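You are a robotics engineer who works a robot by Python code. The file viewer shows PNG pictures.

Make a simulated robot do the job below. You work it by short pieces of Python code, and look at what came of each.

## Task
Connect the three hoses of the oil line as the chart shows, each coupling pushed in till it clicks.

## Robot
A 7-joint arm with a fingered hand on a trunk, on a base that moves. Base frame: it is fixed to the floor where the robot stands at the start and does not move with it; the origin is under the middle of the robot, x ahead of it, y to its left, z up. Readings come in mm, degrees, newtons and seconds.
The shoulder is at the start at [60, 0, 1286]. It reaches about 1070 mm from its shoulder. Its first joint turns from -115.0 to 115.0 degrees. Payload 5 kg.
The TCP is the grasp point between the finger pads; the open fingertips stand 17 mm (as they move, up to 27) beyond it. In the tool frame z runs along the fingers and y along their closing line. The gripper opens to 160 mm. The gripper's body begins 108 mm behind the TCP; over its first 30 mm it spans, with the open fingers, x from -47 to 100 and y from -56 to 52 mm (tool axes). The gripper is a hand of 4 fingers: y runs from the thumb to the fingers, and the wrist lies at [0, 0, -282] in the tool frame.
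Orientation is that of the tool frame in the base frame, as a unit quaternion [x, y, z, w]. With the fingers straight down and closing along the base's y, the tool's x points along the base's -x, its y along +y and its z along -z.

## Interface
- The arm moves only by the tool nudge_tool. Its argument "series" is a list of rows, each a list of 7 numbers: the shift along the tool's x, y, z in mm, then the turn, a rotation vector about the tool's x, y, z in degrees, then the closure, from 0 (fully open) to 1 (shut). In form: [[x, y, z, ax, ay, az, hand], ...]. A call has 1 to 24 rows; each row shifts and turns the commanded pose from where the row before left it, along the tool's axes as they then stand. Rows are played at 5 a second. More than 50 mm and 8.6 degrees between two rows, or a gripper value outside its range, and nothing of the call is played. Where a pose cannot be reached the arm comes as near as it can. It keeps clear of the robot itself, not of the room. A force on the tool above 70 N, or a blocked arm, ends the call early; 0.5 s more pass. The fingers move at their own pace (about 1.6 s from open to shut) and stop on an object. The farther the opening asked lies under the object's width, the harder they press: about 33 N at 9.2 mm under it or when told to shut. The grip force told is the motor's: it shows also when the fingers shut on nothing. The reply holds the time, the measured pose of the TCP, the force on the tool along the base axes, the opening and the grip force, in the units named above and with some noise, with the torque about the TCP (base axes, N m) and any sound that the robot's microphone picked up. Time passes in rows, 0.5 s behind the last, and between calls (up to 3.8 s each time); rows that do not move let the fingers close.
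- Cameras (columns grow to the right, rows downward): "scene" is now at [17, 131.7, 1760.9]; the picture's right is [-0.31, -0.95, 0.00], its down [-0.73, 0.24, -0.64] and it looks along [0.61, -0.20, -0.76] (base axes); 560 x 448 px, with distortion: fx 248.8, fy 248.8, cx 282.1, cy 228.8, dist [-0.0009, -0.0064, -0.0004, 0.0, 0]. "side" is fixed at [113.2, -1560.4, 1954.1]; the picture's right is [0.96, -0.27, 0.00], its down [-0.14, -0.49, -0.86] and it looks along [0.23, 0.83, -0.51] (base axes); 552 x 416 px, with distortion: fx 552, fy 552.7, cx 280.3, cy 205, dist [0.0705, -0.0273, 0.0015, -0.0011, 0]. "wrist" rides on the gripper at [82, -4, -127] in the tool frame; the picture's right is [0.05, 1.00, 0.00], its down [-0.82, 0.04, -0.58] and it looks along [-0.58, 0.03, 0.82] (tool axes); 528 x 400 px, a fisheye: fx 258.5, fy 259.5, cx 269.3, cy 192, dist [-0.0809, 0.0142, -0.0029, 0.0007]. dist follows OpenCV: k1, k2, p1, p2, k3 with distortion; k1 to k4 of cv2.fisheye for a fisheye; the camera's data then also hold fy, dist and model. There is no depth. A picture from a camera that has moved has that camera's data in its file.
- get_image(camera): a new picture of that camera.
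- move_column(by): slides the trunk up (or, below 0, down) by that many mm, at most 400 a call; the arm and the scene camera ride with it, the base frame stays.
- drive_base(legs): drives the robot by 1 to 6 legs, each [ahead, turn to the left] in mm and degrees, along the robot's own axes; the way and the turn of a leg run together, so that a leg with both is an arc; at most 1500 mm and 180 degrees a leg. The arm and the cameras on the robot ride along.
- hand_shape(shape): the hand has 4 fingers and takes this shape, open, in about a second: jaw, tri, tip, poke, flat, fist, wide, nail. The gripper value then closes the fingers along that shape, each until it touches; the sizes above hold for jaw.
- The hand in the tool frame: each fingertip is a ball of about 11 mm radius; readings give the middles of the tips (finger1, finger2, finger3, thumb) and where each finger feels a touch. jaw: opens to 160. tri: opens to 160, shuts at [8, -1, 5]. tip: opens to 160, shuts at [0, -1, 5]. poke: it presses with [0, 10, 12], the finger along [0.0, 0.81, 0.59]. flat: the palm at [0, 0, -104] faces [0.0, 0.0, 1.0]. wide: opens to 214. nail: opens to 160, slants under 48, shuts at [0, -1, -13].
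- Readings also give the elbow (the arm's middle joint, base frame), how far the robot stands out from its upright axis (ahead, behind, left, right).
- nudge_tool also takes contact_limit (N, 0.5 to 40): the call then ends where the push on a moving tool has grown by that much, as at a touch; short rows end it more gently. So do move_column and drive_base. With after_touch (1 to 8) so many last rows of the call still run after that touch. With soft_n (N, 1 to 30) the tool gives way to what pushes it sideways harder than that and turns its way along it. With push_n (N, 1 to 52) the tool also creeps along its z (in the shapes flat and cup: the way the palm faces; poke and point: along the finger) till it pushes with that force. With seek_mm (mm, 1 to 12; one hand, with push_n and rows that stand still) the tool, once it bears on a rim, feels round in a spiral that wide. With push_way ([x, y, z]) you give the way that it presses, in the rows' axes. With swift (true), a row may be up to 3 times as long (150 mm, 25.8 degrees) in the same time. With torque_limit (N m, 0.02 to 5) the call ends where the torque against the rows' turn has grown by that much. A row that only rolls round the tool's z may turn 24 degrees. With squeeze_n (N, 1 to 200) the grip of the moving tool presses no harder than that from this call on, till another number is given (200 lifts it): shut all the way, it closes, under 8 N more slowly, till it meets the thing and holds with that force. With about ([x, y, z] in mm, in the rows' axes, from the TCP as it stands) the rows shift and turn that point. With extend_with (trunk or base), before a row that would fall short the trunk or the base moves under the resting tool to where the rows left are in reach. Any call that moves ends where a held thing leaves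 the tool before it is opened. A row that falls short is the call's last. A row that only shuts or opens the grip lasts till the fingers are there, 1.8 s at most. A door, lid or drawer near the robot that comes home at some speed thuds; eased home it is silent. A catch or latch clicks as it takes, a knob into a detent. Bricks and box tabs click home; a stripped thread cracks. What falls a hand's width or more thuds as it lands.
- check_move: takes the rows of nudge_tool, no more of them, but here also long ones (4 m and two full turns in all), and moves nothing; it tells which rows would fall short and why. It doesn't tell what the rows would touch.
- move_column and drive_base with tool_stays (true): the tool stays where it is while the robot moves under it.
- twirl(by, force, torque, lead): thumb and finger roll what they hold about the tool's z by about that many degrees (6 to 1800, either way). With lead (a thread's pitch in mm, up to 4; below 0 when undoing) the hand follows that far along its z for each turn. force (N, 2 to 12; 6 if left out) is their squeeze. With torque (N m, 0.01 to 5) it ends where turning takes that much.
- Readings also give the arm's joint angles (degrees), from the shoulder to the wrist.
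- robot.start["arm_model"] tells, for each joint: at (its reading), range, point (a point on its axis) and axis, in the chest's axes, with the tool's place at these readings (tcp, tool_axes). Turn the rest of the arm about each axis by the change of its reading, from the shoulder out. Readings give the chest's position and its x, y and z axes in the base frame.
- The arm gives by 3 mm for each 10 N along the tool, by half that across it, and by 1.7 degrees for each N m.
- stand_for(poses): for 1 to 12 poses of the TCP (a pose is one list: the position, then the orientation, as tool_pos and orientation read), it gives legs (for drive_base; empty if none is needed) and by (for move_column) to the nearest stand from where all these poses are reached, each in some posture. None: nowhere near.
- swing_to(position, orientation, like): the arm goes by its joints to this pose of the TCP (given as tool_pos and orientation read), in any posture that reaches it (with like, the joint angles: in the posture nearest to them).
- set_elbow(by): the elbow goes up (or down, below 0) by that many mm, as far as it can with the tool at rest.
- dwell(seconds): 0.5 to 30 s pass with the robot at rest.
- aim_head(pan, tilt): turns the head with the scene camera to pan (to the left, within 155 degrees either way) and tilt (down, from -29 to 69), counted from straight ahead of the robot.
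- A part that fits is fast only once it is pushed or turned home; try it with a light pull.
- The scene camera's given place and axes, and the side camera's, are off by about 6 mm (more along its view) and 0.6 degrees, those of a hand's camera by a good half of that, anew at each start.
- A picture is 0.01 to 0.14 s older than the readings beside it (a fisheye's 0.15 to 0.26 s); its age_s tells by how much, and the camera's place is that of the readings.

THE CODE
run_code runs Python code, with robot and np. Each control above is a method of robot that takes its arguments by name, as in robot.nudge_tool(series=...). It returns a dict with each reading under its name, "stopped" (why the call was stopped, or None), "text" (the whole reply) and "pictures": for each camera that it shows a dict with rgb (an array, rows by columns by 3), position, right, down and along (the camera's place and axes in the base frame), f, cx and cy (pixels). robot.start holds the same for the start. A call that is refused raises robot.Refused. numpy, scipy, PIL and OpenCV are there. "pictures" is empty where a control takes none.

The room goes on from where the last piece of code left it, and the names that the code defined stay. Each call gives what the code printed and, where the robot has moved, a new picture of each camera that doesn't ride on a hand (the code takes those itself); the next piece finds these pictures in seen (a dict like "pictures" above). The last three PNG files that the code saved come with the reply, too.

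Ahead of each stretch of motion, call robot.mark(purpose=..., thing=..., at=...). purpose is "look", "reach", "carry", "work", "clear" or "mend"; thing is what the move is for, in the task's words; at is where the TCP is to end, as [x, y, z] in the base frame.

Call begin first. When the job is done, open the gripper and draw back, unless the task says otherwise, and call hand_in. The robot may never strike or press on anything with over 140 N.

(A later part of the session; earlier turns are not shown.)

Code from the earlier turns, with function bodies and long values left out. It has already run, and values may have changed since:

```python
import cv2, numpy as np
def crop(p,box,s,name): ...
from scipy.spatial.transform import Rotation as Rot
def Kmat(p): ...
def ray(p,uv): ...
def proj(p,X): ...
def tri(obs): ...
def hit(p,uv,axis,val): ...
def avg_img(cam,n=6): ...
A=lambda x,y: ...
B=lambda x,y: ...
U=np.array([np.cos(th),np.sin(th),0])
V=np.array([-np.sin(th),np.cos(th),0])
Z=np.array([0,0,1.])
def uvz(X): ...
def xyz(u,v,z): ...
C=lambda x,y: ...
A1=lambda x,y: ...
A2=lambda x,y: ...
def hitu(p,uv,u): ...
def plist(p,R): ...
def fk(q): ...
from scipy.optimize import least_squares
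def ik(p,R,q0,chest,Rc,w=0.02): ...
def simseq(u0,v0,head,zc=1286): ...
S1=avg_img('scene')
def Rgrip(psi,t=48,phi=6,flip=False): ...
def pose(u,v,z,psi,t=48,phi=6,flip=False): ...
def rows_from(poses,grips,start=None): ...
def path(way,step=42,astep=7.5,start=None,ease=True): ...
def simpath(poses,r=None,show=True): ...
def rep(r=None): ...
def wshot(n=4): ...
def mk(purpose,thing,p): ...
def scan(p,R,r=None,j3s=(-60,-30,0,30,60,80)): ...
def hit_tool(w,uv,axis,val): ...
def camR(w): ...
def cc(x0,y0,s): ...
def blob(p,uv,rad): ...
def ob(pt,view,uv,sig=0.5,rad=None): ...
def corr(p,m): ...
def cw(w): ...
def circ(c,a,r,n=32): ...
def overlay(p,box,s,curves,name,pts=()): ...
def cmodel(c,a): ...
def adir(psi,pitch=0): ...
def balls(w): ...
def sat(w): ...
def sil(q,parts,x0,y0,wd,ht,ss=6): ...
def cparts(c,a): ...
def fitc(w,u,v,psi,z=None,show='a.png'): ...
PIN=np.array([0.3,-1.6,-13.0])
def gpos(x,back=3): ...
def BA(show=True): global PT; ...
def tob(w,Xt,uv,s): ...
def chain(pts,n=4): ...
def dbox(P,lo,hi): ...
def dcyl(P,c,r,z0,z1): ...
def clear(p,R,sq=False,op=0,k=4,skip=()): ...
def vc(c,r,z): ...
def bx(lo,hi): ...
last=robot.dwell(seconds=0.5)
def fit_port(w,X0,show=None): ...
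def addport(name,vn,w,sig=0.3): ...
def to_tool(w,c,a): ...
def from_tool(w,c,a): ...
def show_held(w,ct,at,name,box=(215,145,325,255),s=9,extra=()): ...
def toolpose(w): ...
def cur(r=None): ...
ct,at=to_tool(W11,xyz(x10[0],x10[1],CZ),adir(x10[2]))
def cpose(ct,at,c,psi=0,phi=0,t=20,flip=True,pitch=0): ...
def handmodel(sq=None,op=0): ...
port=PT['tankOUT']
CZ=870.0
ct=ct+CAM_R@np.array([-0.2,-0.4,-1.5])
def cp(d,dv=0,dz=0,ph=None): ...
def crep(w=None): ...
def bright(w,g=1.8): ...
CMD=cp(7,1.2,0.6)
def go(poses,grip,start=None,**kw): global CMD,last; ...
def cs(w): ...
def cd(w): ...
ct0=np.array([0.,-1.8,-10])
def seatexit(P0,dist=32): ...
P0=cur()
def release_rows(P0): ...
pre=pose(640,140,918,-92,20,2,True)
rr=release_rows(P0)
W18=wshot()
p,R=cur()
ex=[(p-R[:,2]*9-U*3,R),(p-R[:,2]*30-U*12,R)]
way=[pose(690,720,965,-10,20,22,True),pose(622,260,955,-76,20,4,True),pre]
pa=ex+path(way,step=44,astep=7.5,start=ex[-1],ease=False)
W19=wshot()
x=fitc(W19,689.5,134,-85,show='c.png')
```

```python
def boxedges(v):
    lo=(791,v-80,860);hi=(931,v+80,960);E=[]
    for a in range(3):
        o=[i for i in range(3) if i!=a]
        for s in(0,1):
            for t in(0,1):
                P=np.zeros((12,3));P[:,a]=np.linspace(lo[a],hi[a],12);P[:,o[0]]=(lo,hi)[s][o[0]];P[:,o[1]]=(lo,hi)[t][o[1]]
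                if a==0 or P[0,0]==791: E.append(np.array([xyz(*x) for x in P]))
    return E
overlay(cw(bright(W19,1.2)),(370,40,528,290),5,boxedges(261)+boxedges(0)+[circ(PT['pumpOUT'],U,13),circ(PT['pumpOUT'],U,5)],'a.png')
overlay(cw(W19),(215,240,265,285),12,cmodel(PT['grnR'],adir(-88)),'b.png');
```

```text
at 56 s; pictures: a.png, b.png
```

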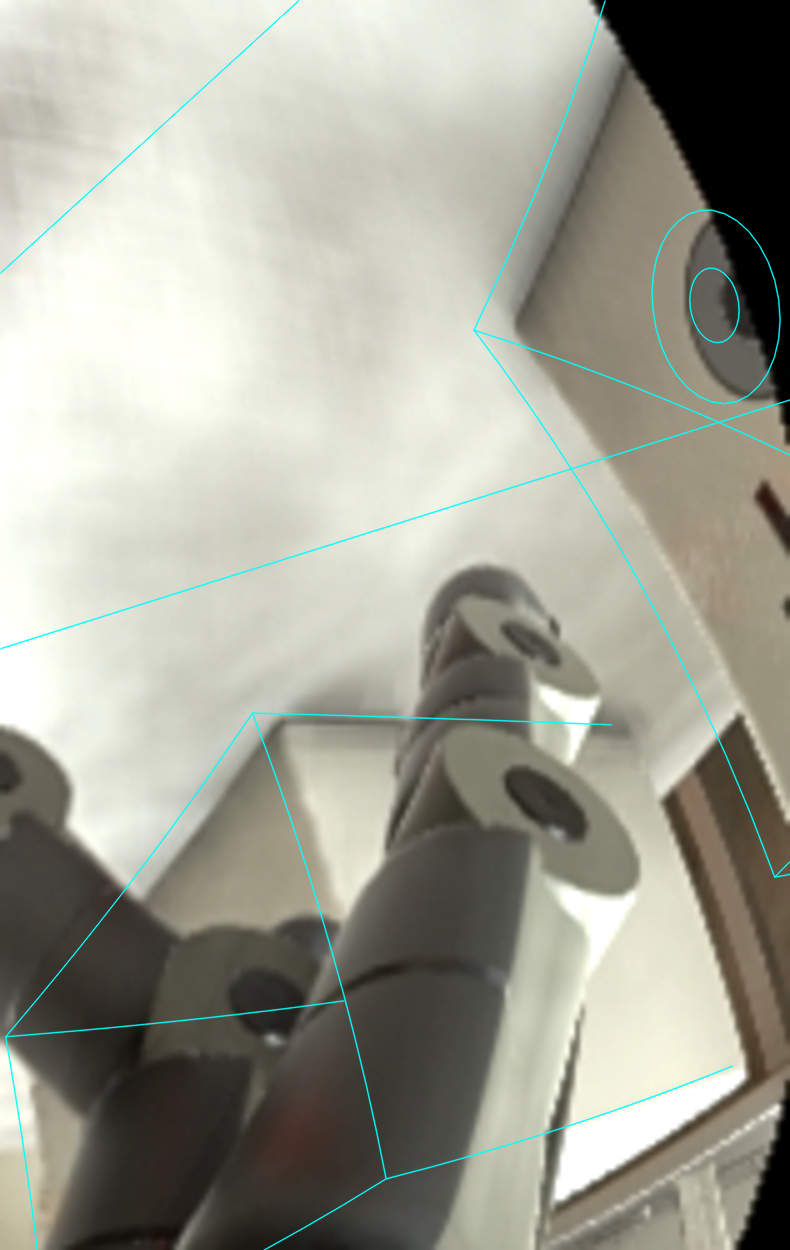

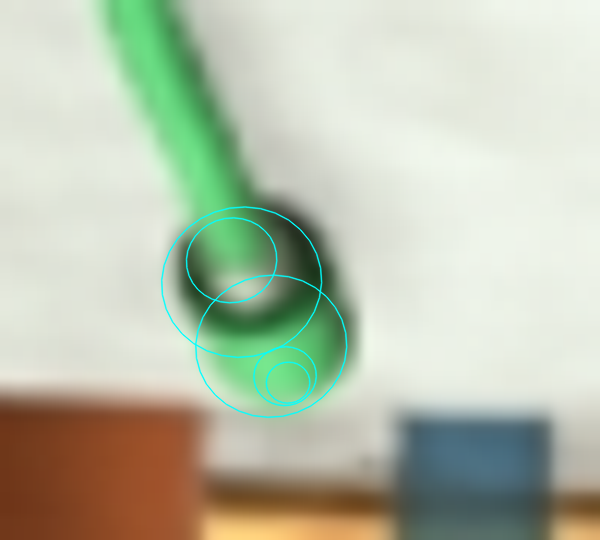

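```python
S4=avg_img('scene');D4=avg_img('side')
print(S1['position'],S4['position'],np.round(S1['along'],4).tolist(),np.round(S4['along'],4).tolist())
for n in ('filtIN','filtOUT','fillIN'):
    pr=proj(cs(S4),PT[n]);print(n,pr,np.array(blob(S4,pr,2)))
print(last['chest position'],last['chest axes'],last['robot x, y, heading'])
p,R=cur();print(uvz(p),uvz(cur(last)[0]))
bl=[]
for t in last['fingertips']:
    c=p+R@np.array(t);bl.append(circ(c,c-D4['position'],10))
overlay(cd(D4),(285,180,385,280),10,bl+cmodel(xyz(692.1,138.4,CZ),adir(-82.5))[:2]+boxedges(261)+boxedges(0),'a.png');
```

```text
[ 231.9  419.  1760.9] [ 231.8  419.3 1762.3] [0.4974, -0.4095, -0.7648] [0.4975, -0.4095, -0.7647]
filtIN [214.2 235.8] [214.2 236. ]
filtOUT [232.2 231.7] [232.1 231.9]
fillIN [331.3 209.6] [331.  209.5]
[167.5, 303.1, 1287.9] [[0.9301, -0.3674, 0.0001], [0.3674, 0.9301, -0.0001], [-0.0001, 0.0001, 1.0]] [167.8, 304.9, -21.8]
[636.9 135.7 905.6] [635.9 136.5 906.1]
at 56 s; pictures: a.png
```

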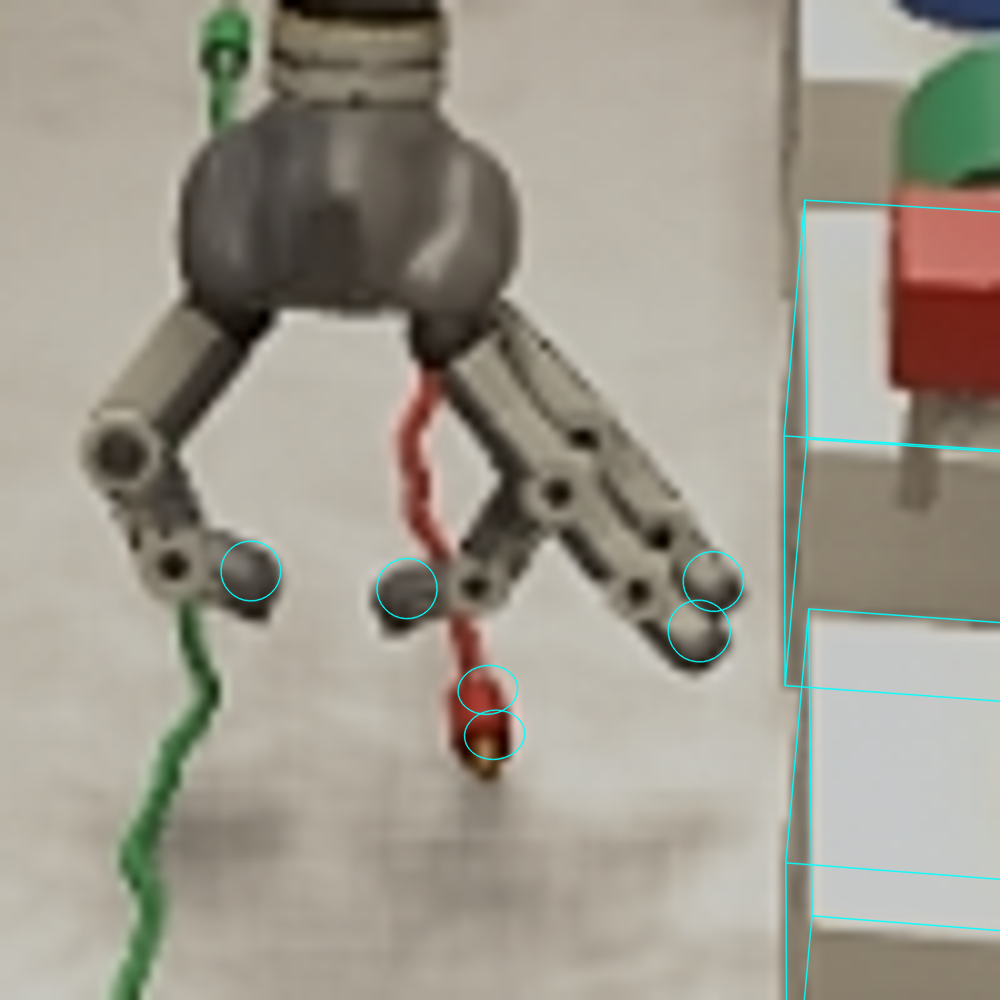

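```python
W20=wshot()
print(W19['position'],W20['position'],np.round(W19['right'],4).tolist(),np.round(W20['right'],4).tolist(),W20['age_s'],np.abs(W20['rgb'].astype(float)-W19['rgb']).mean())
print(fitc(W20,689.5,134,-85,show=None))
overlay(cw(bright(W20,1.2)),(370,40,528,290),5,boxedges(261)+boxedges(0)+[circ(PT['pumpOUT'],U,13),circ(PT['pumpOUT'],U,5)],'a.png')
p,R=cur();print(np.round(np.degrees(Rot.from_matrix(R@pre[1].T).as_rotvec()),2)@np.stack([U,V,Z],1),uvz(p-pre[0]))
```

```text
[685.1 -10.5 998.1] [685.1 -10.5 998.1] [0.9248, -0.3803, 0.0022] [0.9248, -0.3803, 0.0022] 0.174 2.678312815656566
[692.1 138.4 -82.5]
[ 0.5  0.8 -0.3] [-4.9  0.5 -0.4]
at 56 s; pictures: a.png
```

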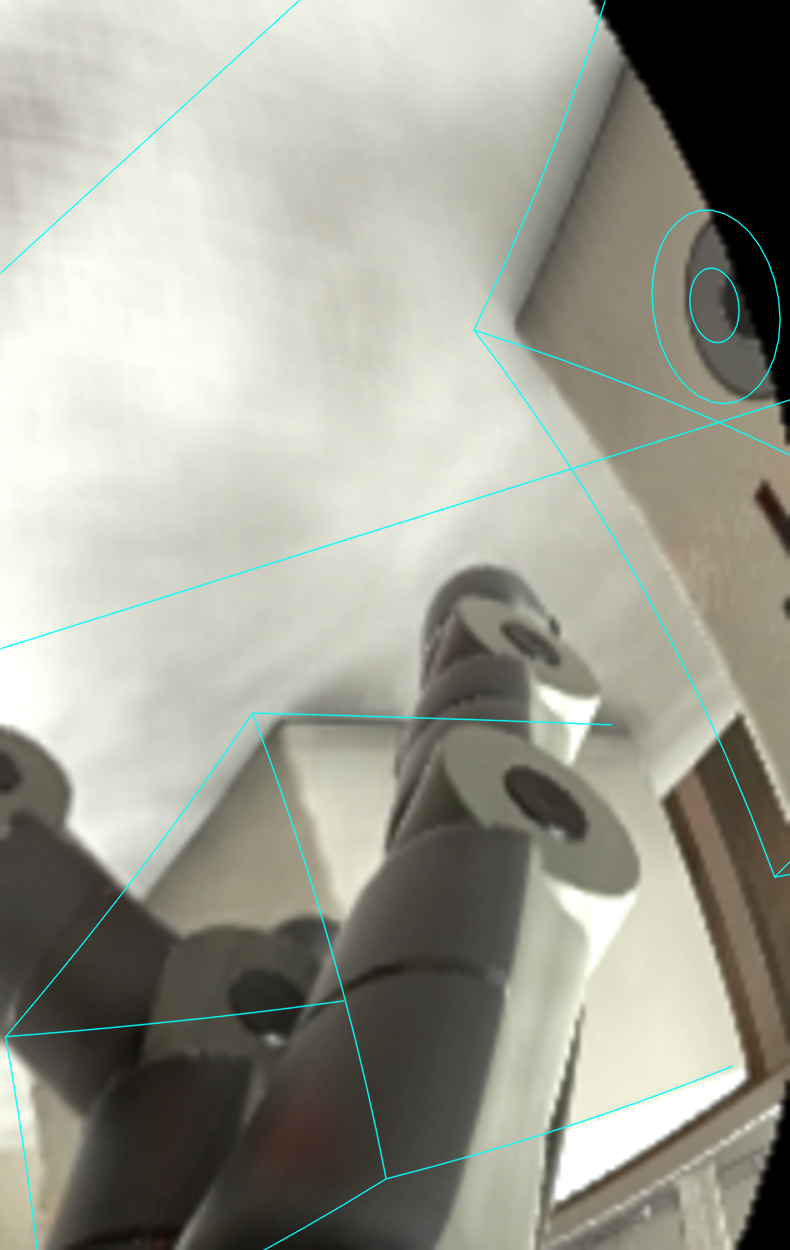

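```python
c19=cc(370,40,5);g19=cc(215,240,12)
q=cw(W19)
xg=fitc(W19,588.7,-120.3,-88,show=None);print('grn',xg)
d4=cc(285,180,10)
redside=hit(cd(D4),d4(479,718),2,CZ);print('red by side',uvz(redside))
pts=[(xyz(792,182,861),c19(515,325),1),(PT['fillBL'],c19(280,725),1),(xyz(930,79.5,861),c19(630,737),2),(xyz(930,79.5,959),c19(747,1075),2),(PT['pumpOUT'],c19(748,298),1),
     (PT['grnR'],proj(q,xyz(xg[0],xg[1],CZ)),.7),(xyz(689,134.5,CZ),proj(q,xyz(692.1,138.4,CZ)),2)]
def f(m): return np.r_[np.concatenate([(proj(corr(q,m),X)-uv)/s for X,uv,s in pts]),m/np.r_[[6]*3,[1.]*3]]
s=least_squares(f,np.zeros(6));print(np.round(s.x,2).tolist(),s.fun)
qq=corr(q,s.x);print('cam shift',uvz(qq['position']-q['position']),'rot',np.round(uvz(camR(q)@s.x[3:]),2).tolist())
def f2(m):
    qq=corr(q,m[:6]);qq['f']=q['f']*(1+m[6]/100);qq['fy']=q['fy']*(1+m[6]/100);qq['cx']=q['cx']+m[7]
    return np.r_[np.concatenate([(proj(qq,X)-uv)/s for X,uv,s in pts]),m/np.r_[[1]*3,[.15]*3,3,3]]
s2=least_squares(f2,np.zeros(8));print(np.round(s2.x,2).tolist(),s2.fun)
```

```text
grn [ 543.4 -205.  -212.6]
red by side [688.1 134.2 870. ]
[-9.89, 5.24, 24.67, 2.52, 4.75, -0.22] [-0.4 -0.6 -3.5  3.3 -3.4  1.1 -1.8  0.4  3.2 -2.3  3.2 -1.5 -0.5  0.5
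 -1.6  0.9  4.1  2.5  4.7 -0.2]
cam shift [ -9.7 -23.3  -9.9] rot [2.52, -2.53, 4.03]
[-2.82, -2.22, 0.52, 0.45, 0.15, 0.02, 9.09, -14.85] [-1.  -1.9 -3.3  2.6  1.1  0.5  2.2  2.9  2.9 -1.4  2.7 -4.4 -4.9  2.5
 -2.8 -2.2  0.5  3.   1.   0.2  3.  -5. ]
at 56 s; pictures: none, as the robot has not moved
```

```python
pts[5]=(PT['grnR'],proj(q,PT['grnR'])+[0.8,-0.9],.7)
s=least_squares(f,np.zeros(6));print(np.round(s.x,2).tolist(),s.fun)
qq=corr(q,s.x);print('cam shift',uvz(qq['position']-q['position']),'rot',np.round(uvz(camR(q)@s.x[3:]),2).tolist())
s2=least_squares(f2,np.zeros(8));print(np.round(s2.x,2).tolist(),s2.fun)
p,R=cur();dR=camR(qq)@camR(q).T;print('tcp shift',uvz(qq['position']+dR@(p-q['position'])-p))
```

```text
[-0.43, 1.93, 4.86, -0.0, -0.43, -0.8] [-0.4  0.   0.6 -0.7  0.1 -0.  -0.1  0.1 -0.   0.3 -0.1  0.2 -0.2  0.4
 -0.1  0.3  0.8 -0.  -0.4 -0.8]
cam shift [-0.4 -5.1 -1.2] rot [-0.01, 0.9, 0.1]
[-0.51, 0.2, 0.61, -0.15, -0.01, -0.22, 1.43, 1.55] [-1.  -0.2  0.4 -1.2  0.6 -0.8  0.8 -0.5 -0.6  0.3  0.4  1.6 -0.8  1.1
 -0.5  0.2  0.6 -1.  -0.1 -1.5  0.5  0.5]
tcp shift [-1.6 -5.1 -1.2]
at 56 s; pictures: none, as the robot has not moved
```

```python
Ecor=(q['position'].copy(),qq['position'].copy(),dR.copy())
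def todata(P,E=None):
    a,b,d=E or Ecor;return a+d.T@(P[0]-b),d.T@P[1]
def totrue(P,E=None):
    a,b,d=E or Ecor;return b+d@(P[0]-a),d@P[1]
Wt=dict(W19);Wt['position'],Wt['right'],Wt['down'],Wt['along']=totrue((W19['position'],np.eye(3)))[0],*(dR@camR(W19)).T
x=fitc(Wt,689,134,-83,show=None);print(x)
for uu,ps,t_ in ((682,-92,17),(682,-93,17),(682,-94,17),(682,-93,15)):
    print(uu,ps,t_,clear(*pose(uu,x[1]+1.2,873,ps,t_,2,True),(125,123),op=12,k=2,skip=('table',)))
```

```text
[689.  135.6 -82.4]
682 -92 17 [(-1.9, 'f1', 'pump'), (14.5, 'f3', 'filler')]
682 -93 17 [(-0.3, 'f1', 'pump'), (12.4, 'f3', 'filler')]
682 -94 17 [(1.4, 'f1', 'pump'), (10.3, 'f3', 'filler')]
682 -93 15 [(0.6, 'f1', 'pump'), (12.1, 'f3', 'filler')]
at 56 s; pictures: none, as the robot has not moved
```

```python
G=dict(t=16,phi=2,flip=True);gu,gv,gps=682,136.8,-94
pa=path([todata(pose(gu-4,gv-1,902,gps,**G)),todata(pose(gu,gv,888,gps,**G))],step=20);print(len(pa),[clear(*totrue(a),(125,123),op=12,k=1,skip=('table',))[0] for a in pa])
go(pa,0.735);rep()
W21=wshot();crop(W21,(0,0,528,400),2,'a.png');xd=fitc(W21,691,139,-83,z=CZ+1,show='b.png');print(xd, uvz(todata((xyz(x[0],x[1],CZ),np.eye(3)))[0]))
p,R=cur();print(uvz(totrue((p,R))[0]+totrue((p,R))[1]@PIN))
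```

```text
5 [(23.3, 'f1', 'pump'), (14.1, 'f1', 'pump'), (6.6, 'f1', 'pump'), (2.7, 'f1', 'pump'), (1.8, 'f1', 'pump')]
t 57.0 stopped None | pinch [684.  142.4 891. ] F(uvz) [-0.2  0.1  0.4] w 39.2 gf 0.0
  tips [[29.7, 125.3, -14.9], [-0.1, 31.5, -11.0], [-30.2, 122.7, -13.1], [0.3, -33.6, -12.8]] q [-8.8, 63.6, -31.6, 89.6, 15.5, 34.1, -29.8]
   wrist_torque: [0.01, 0.01, 0.0]
   joints allow a turn about the tool's z of: [240.0, -190.0]
[691.8 140.9 -82.6] [691.1 140.6 872.1]
[682.7 136.3 887.6]
at 57 s; pictures: scene, side, a.png, b.png
```

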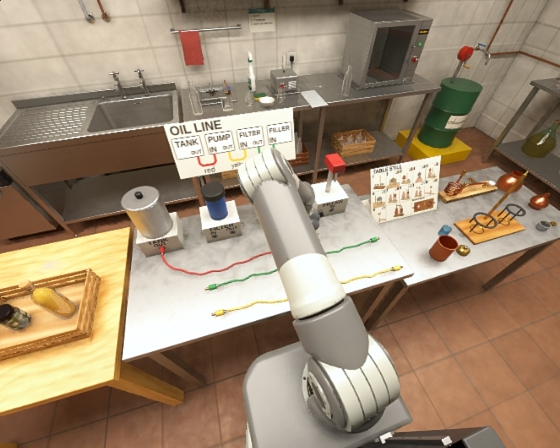

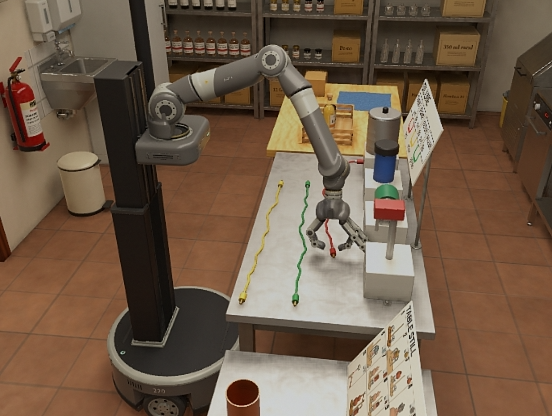

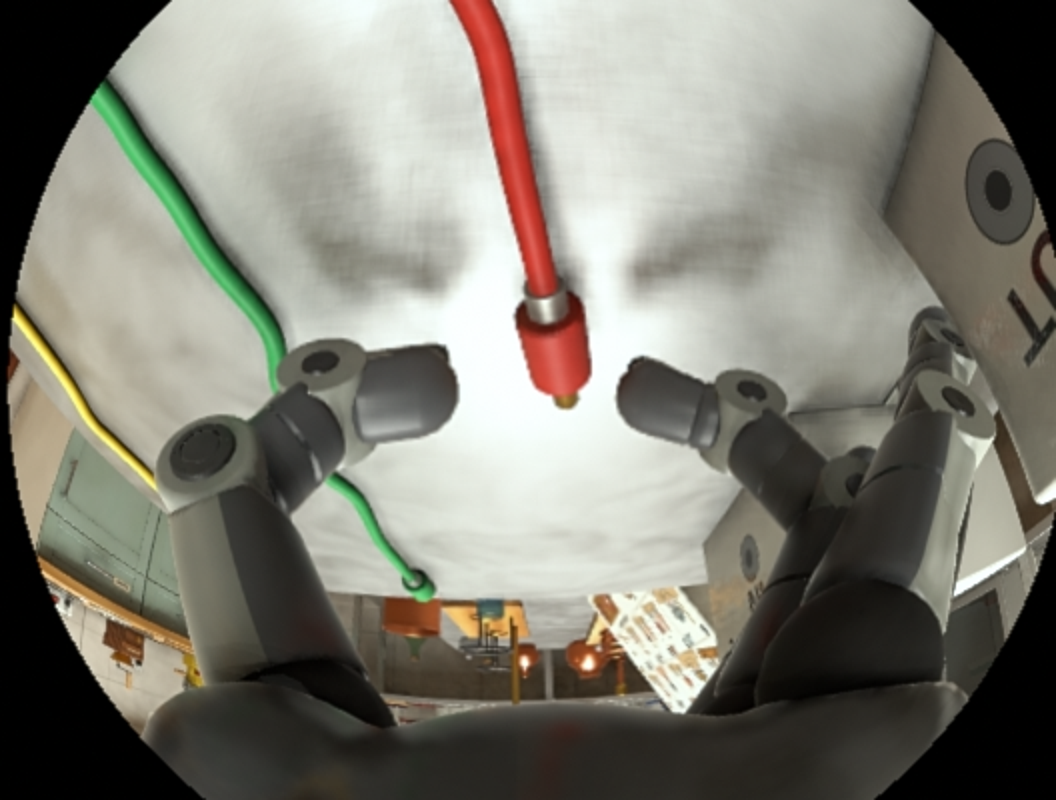

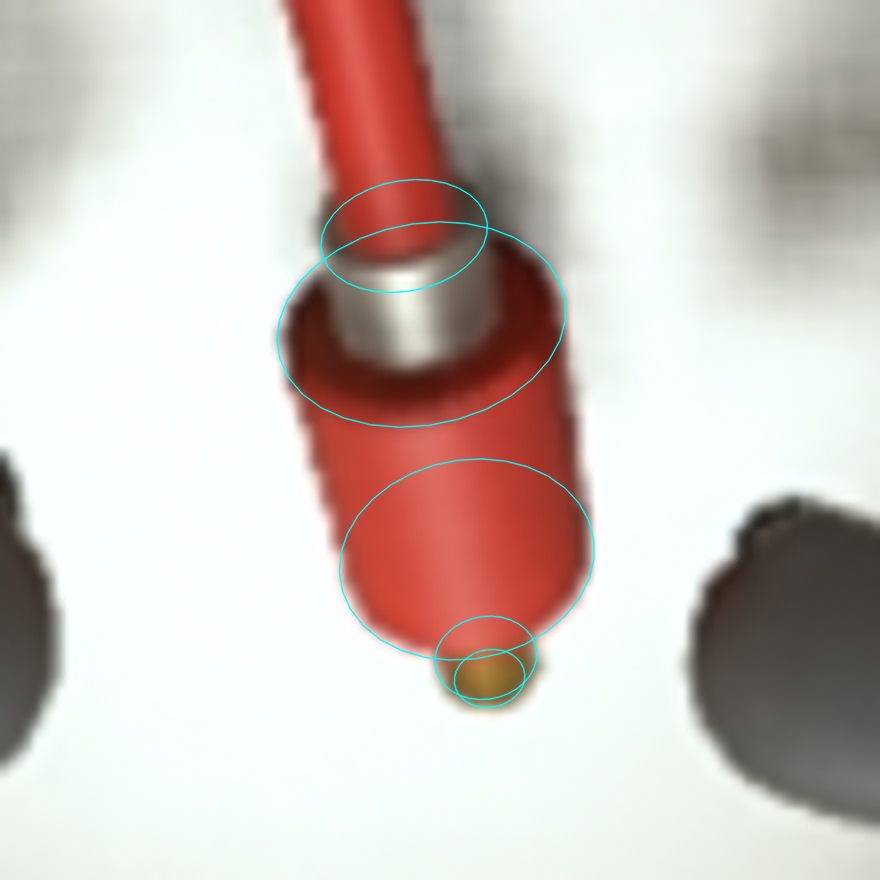

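```python
go([todata(pose(gu+0.3,gv+0.3,z,gps,**G)) for z in (882,877,874.5,872.5,871,869.5,868)],0.735,contact_limit=5);rep()
p,R=cur();print('true pinch',uvz(totrue((p,R))[0]+totrue((p,R))[1]@PIN))
W22=wshot();crop(W22,(180,110,360,250),6,'a.png')
```

```text
t 59.0 stopped stopped in row 7: the force on the tool changed by as much as was asked; the commanded pose now lies on the row's line, as far along as the tool got | pinch [683.9 143.4 873.8] F(uvz) [-2.2 -0.5  3.6] w 40.7 gf 0.1
  tips [[30.2, 125.0, -13.9], [-0.1, 31.5, -11.0], [-30.2, 122.7, -13.1], [-0.2, -33.1, -13.9]] q [-8.1, 65.5, -31.0, 88.2, 16.8, 34.2, -30.7]
   wrist_torque: [0.05, 0.08, -0.03]
   touch: [-, -, -, [7.8, -24.9, -2.3]]
   joints allow a turn about the tool's z of: [240.0, -190.0]
   stopped in row 7: the force on the tool changed by as much as was asked; the commanded pose now lies on the row's line, as far along as the tool got
true pinch [682.9 138.2 872.2]
at 59 s; pictures: scene, side, a.png
```

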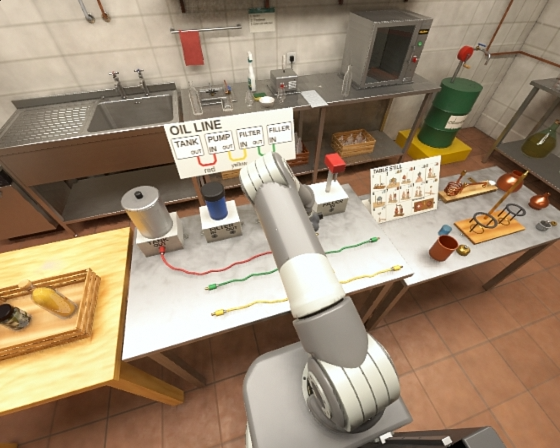

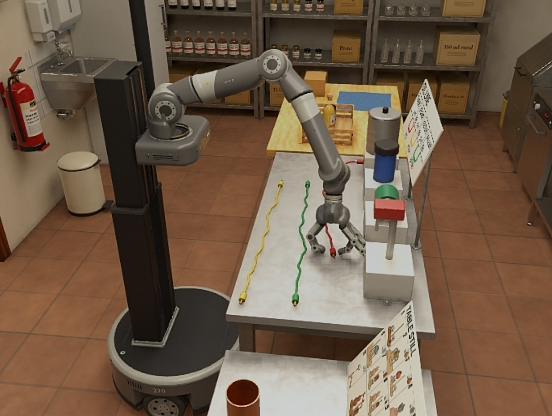

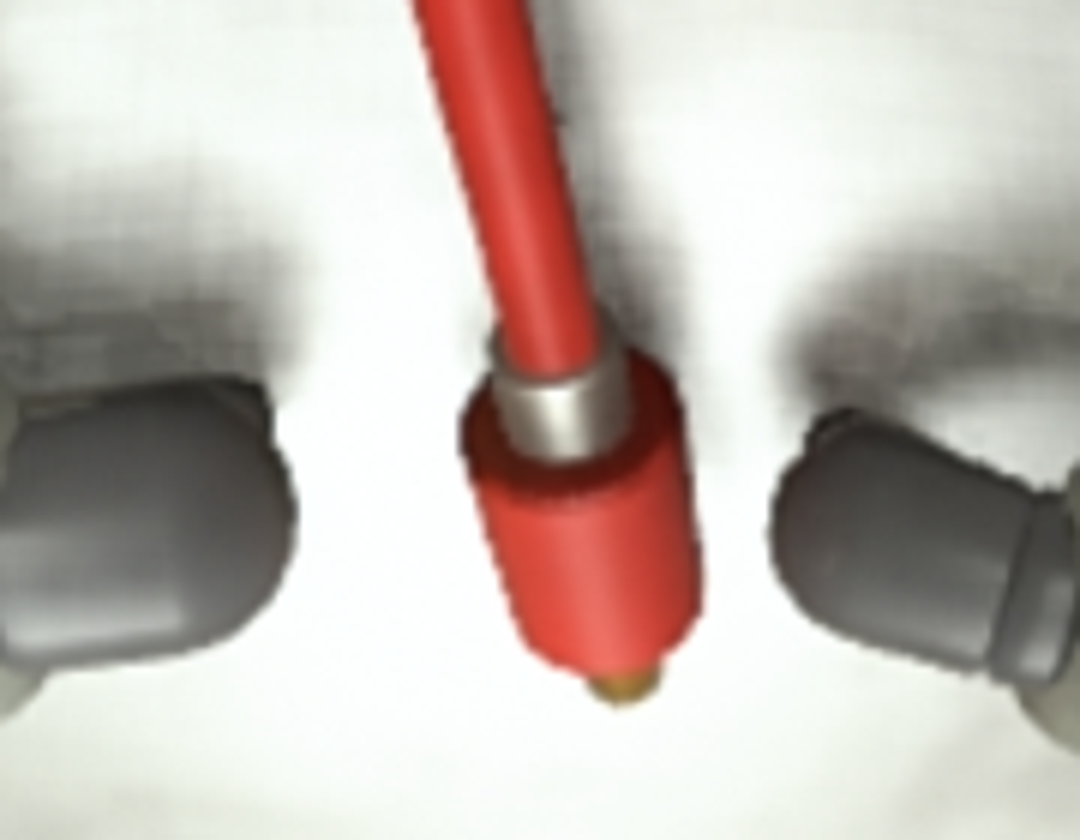

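```python
p,R=cur();pin=p+R@PIN;a_=adir(gps)
R2=Rot.from_rotvec(-np.radians(1.0)*a_).as_matrix()@R
tg=(pin-0.8*Z-R2@PIN,R2)
go([tg,tg,tg],1.0,squeeze_n=20);rep()
W23=wshot();crop(W23,(180,110,360,250),6,'a.png')
```

```text
t 60.1 stopped None | pinch [684.3 142.8 872. ] F(uvz) [-0.9  0.1  2.4] w 19.8 gf 0.2
  tips [[30.2, 125.0, -13.9], [0.0, 16.9, -10.7], [-30.1, 121.6, -11.2], [0.2, -23.9, -14.9]] q [-8.3, 66.2, -31.5, 87.1, 15.9, 36.0, -30.6]
   mean force: [-0.71, 0.48, 3.56]
   wrist_torque: [0.0, -0.08, 0.02]
   touch: [[33.0, 123.8, -4.9], -, -, [7.1, -16.6, -1.9]]
   joints allow a turn about the tool's z of: [240.0, -190.0]
at 60 s; pictures: scene, side, a.png
```

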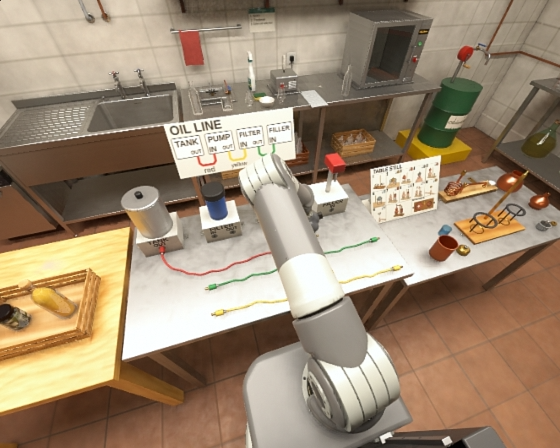

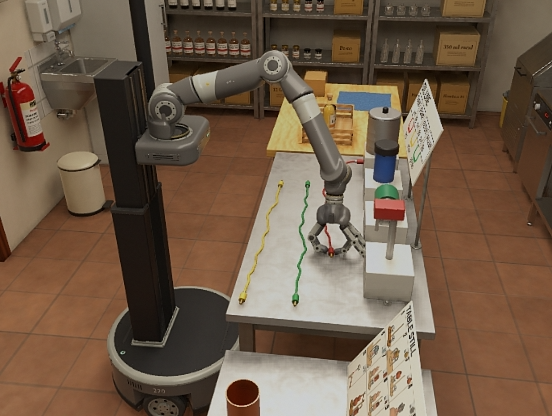

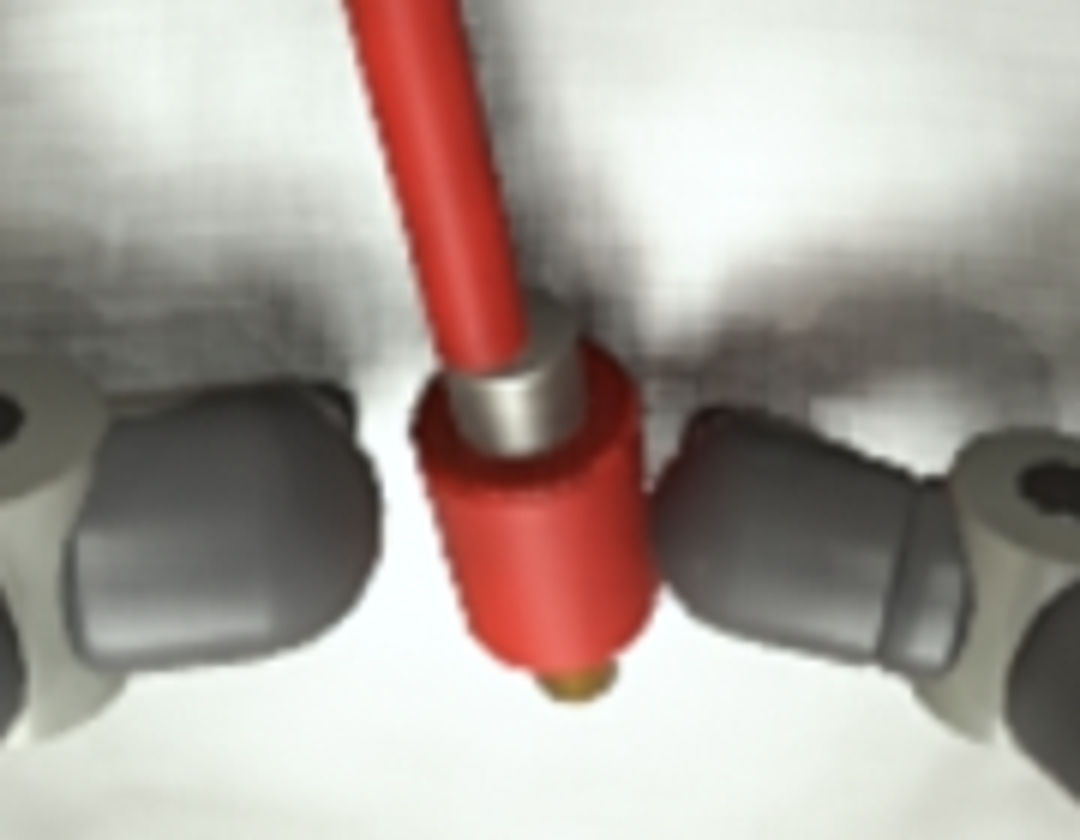

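```python
W23=wshot();crop(W23,(180,110,360,250),6,'a.png')
print(robot.check_move(series=[[0,0,0,0,0,0,1]])['text'])
```

```text
every row is in reach
fingertips at the last pose, as now bent (base frame): [[811.0, -164.0, 869.0], [703.0, -143.0, 871.0], [783.0, -215.0, 883.0], [666.0, -123.0, 873.0]]
at 60 s; pictures: scene, side, a.png
```

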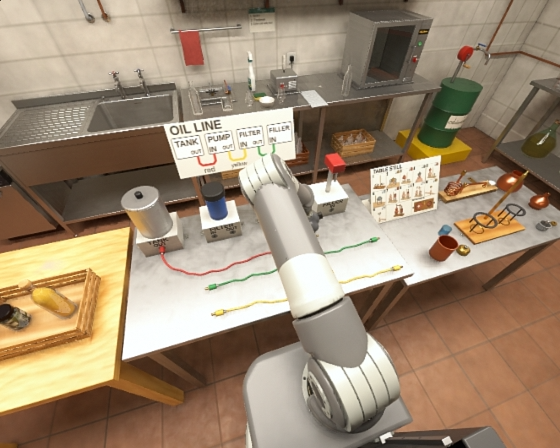

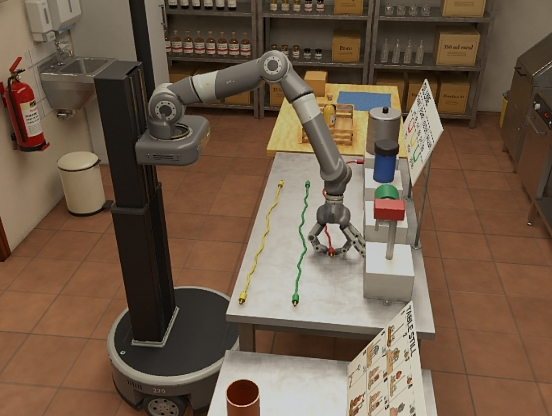

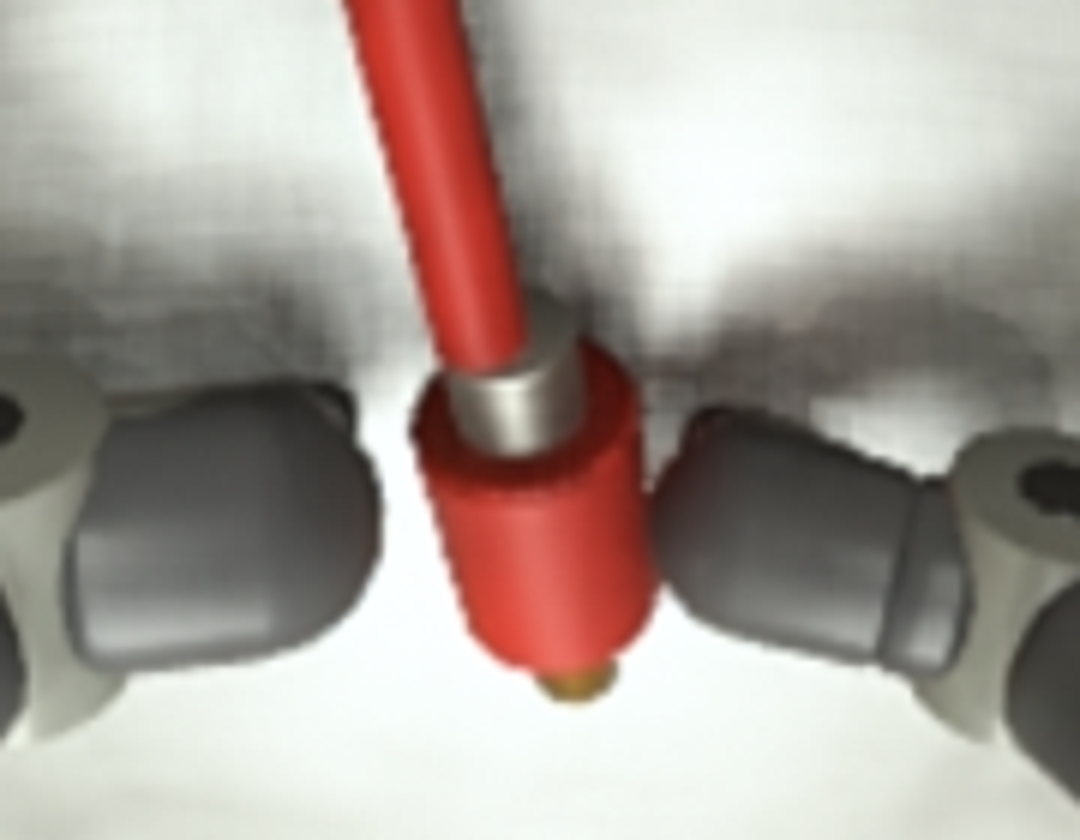

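```python
last=robot.dwell(seconds=0.5);rep()
W23=wshot();crop(W23,(180,110,360,250),6,'a.png')
```

```text
t 60.7 stopped None | pinch [684.4 143.8 873.7] F(uvz) [ 0.5 -0.1  1. ] w 14.7 gf 20.1
  tips [[29.8, 123.4, -13.1], [-0.2, 14.3, -13.2], [-30.3, 121.3, -11.0], [-0.3, -22.7, -15.6]] q [-8.3, 66.1, -31.4, 87.2, 16.1, 35.6, -30.6]
   mean force: [-0.42, 0.21, 2.19]
   wrist_torque: [-0.05, -0.26, -0.05]
   touch: [[32.9, 122.8, -5.3], [-1.3, 5.7, -12.7], -, [1.2, -12.6, -15.2]]
at 61 s; pictures: scene, side, a.png
```

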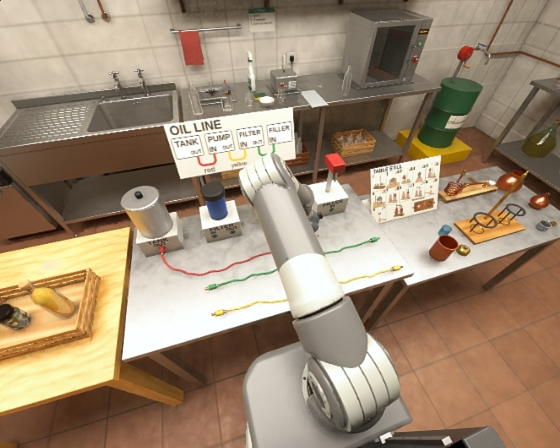

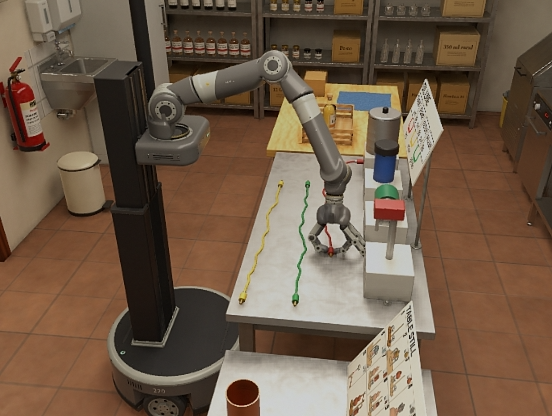

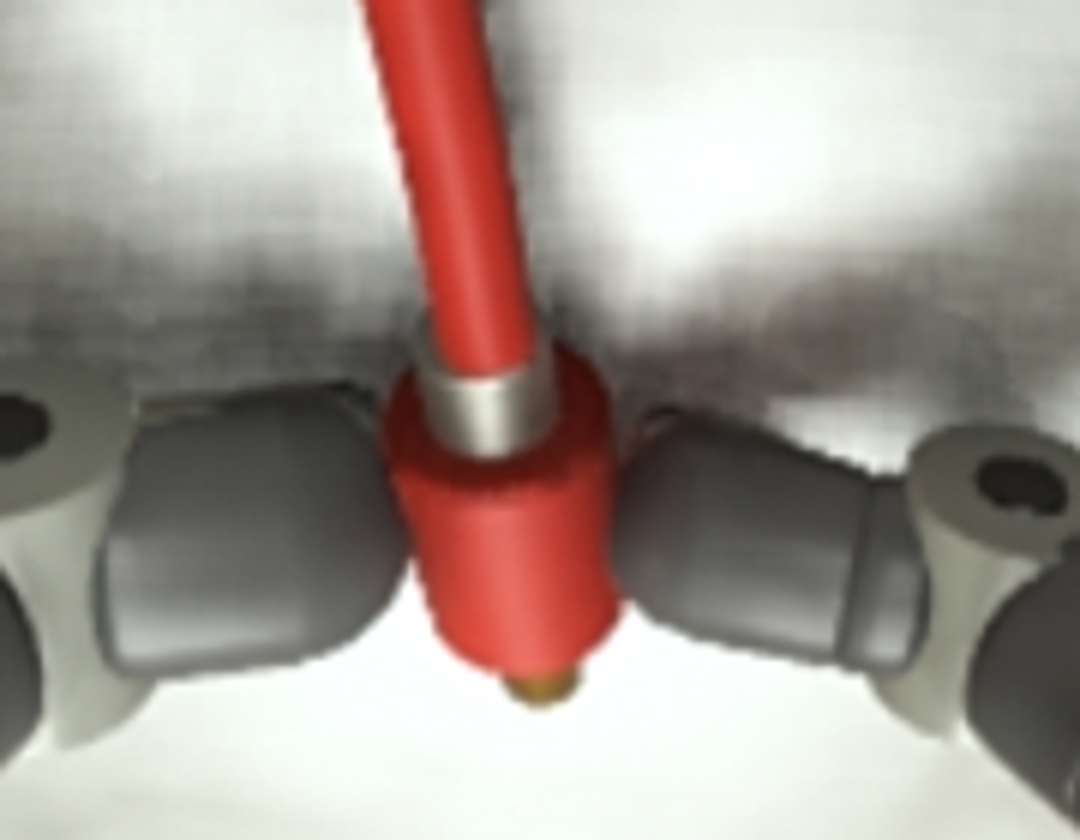

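```python
def grasp_pose(w,dz=2.7,show='a.png'):
    p,R=toolpose(w);pin=uvz(p+R@PIN);ps=np.degrees(np.arctan2(-R[:,0]@V,-R[:,0]@U))
    x=fitc(w,pin[0],pin[1],ps+3,z=pin[2]-dz,show=show)
    ct,at=to_tool(w,xyz(x[0],x[1],pin[2]-dz),adir(x[2]));print('on table',x,'hand psi',round(ps,1),'ct',ct,'at',np.round(at,3).tolist());return ct,at
ct,at=grasp_pose(W23)
port=PT['pumpIN'];T_,FL_,phi=16,True,8
p,R=CMD
lift=[(p+Z*dz,R) for dz in (4,11,19)]
way=[cpose(ct,at,xyz(648,150,905),-78,5,16),cpose(ct,at,xyz(660,235,912),-42,8,16),cpose(ct,at,xyz(690,292,906),-10,8,16),cp(60,0,1)]
pa=lift+path(way,step=32,astep=6.5,start=lift[-1]);print(len(pa))
print([clear(*totrue(a),(120,120),k=1,skip=('table',))[0][0] for a in pa])
print(robot.check_move(series=rows_from(pa,[1]*len(pa)))['text']);simpath(pa[::3]);
```

```text
on table [683.9 141.3 -85.6] hand psi -94.5 ct [ -0.4  -2.3 -10. ] at [-0.95, 0.144, 0.275]
18
[1.8, 1.8, 1.7, 1.4, 8.5, 18.3, 7.3, 6.9, 7.9, 10.2, 12.4, 14.1, 16.6, 24.2, 38.9, 44.1, 32.2, 25.8]
every row is in reach
fingertips at the last pose, as now bent (base frame): [[828.0, 117.0, 913.0], [797.0, 9.0, 906.0], [876.0, 83.0, 926.0], [777.0, -22.0, 902.0]]
0 [686.7 139.3 865. ] [ -8.3  65.6 -31.5  87.3  15.8  36.4 -30.8] 0.0 [ 462.1  385.2 1415.6]
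1 [676.2 141.8 884.6] [ -8.5  61.3 -30.8  92.4  16.   32.9 -32.9] 0.0 [ 451.5  385.4 1442.2]
2 [655.9 179.2 898. ] [ -3.8  51.6 -20.2 105.7  13.9  15.7 -42.8] 0.0 [ 423.8  360.  1497.4]
3 [662.8 224.8 901.7] [  2.2  48.1 -10.  109.7   7.8   8.4 -52.6] 0.0 [ 411.1  333.  1516. ]
4 [677.3 262.2 899.9] [  8.8  48.   -0.5 109.   -0.4   7.  -64. ] 0.0 [ 408.6  303.3 1516. ]
5 [701.7 294.9 895.8] [ 15.2  50.7   8.6 104.3  -9.2  10.9 -77.8] 0.0 [ 413.3  272.2 1501.3]
at 61 s; pictures: scene, side, a.png
```

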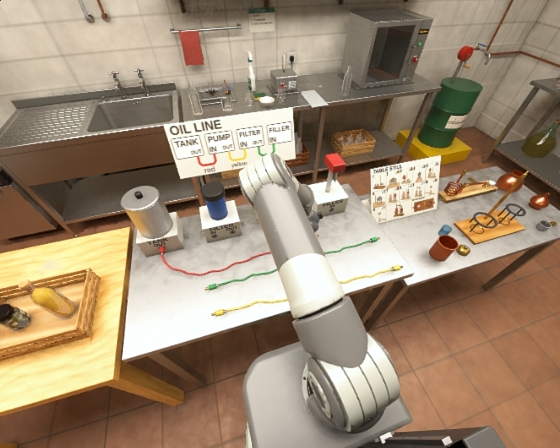

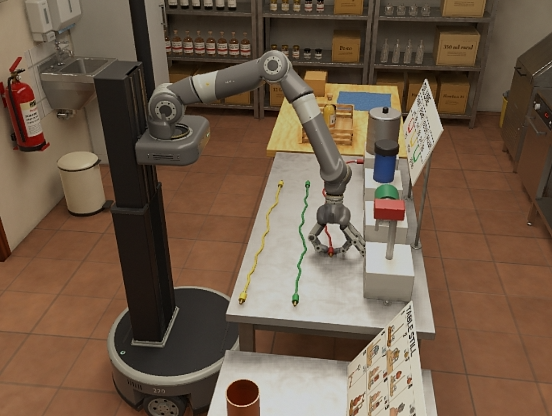

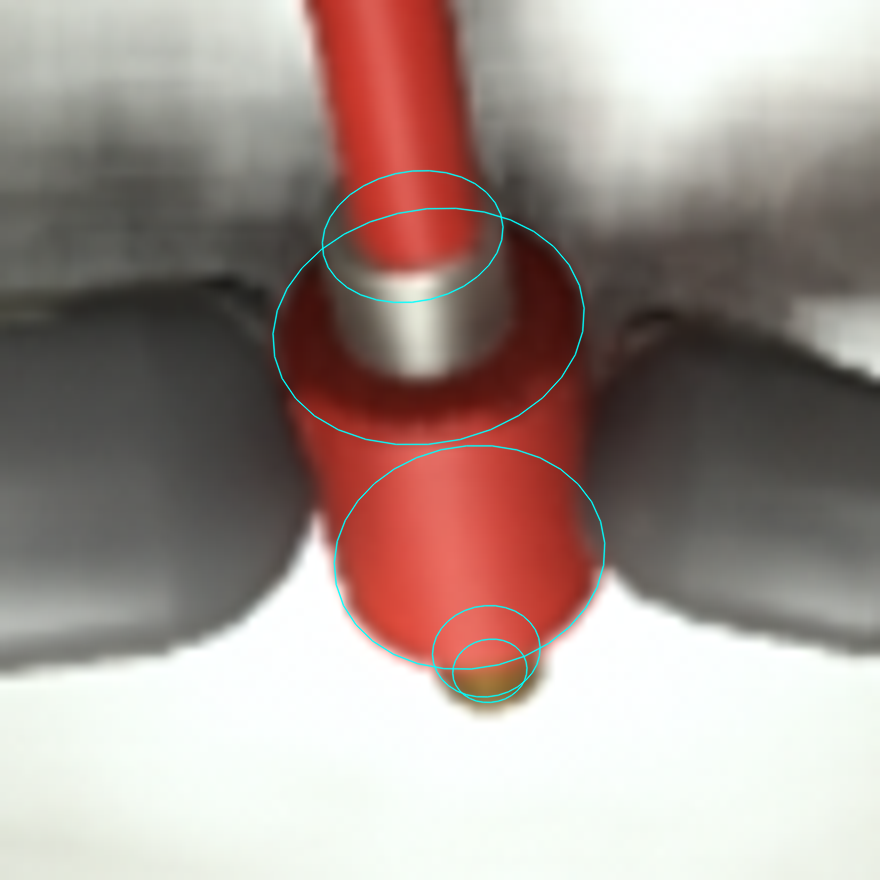

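```python
print(clear(*cpose(ct,at,port-14.5*U,0,8,16),(93,107),k=5))
way=[cpose(ct,at,xyz(640,148,905),-82,5,16),cpose(ct,at,xyz(650,235,912),-42,8,16),cpose(ct,at,xyz(686,292,906),-10,8,16),cp(60,0,1)]
pa=lift+path(way,step=32,astep=6.5,start=lift[-1]);pa.append(pa[-1]);print(len(pa))
print([clear(*totrue(a),(120,120),k=1,skip=('table',))[0][0] for a in pa])
mk('carry','red hose, right coupling to PUMP IN',cp(15)[0])
go(pa,1.0,start=CMD);rep();crep()
W24=wshot();crop(bright(W24,1.4),(0,0,528,400),2,'b.png')
show_held(bright(W24),ct,at,'a.png',box=(205,145,335,275),s=8,extra=[circ(port,U,13),circ(port,U,5)])
```

```text
[(1.0, 'f2', 'pump'), (7.5, 'thumb', 'pump'), (9.8, 'f3', 'pump'), (12.2, 'block', 'motor'), (19.7, 'f1', 'table')]
20
[1.8, 1.8, 1.7, 4.0, 12.1, 22.7, 21.8, 15.4, 15.7, 17.3, 20.0, 21.9, 22.7, 24.0, 30.2, 43.2, 46.9, 32.6, 25.8, 25.8]
t 65.2 stopped None | pinch [727.2 303.3 903.5] F(uvz) [ 0.1  0.1 -0.5] w 12.2 gf 8.9
  tips [[29.9, 93.4, 5.2], [0.3, 15.3, -12.2], [-30.2, 94.2, 4.9], [-0.9, -21.3, -14.1]] q [18.9, 54.5, 13.8, 97.7, -15.1, 15.9, -85.3]
   wrist_torque: [-0.03, 0.0, -0.01]
   touch: [-, [-1.0, 7.3, -11.8], -, [0.6, -12.0, -14.0]]
   joints allow a turn about the tool's z of: [330.0, -120.0]
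  coupling centre rel port [-62.1   1.3   0.4] nose [-32.6   1.4   0.5] axis yaw/pitch [0.2 0.2]
at 65 s; pictures: scene, side, b.png, a.png
```

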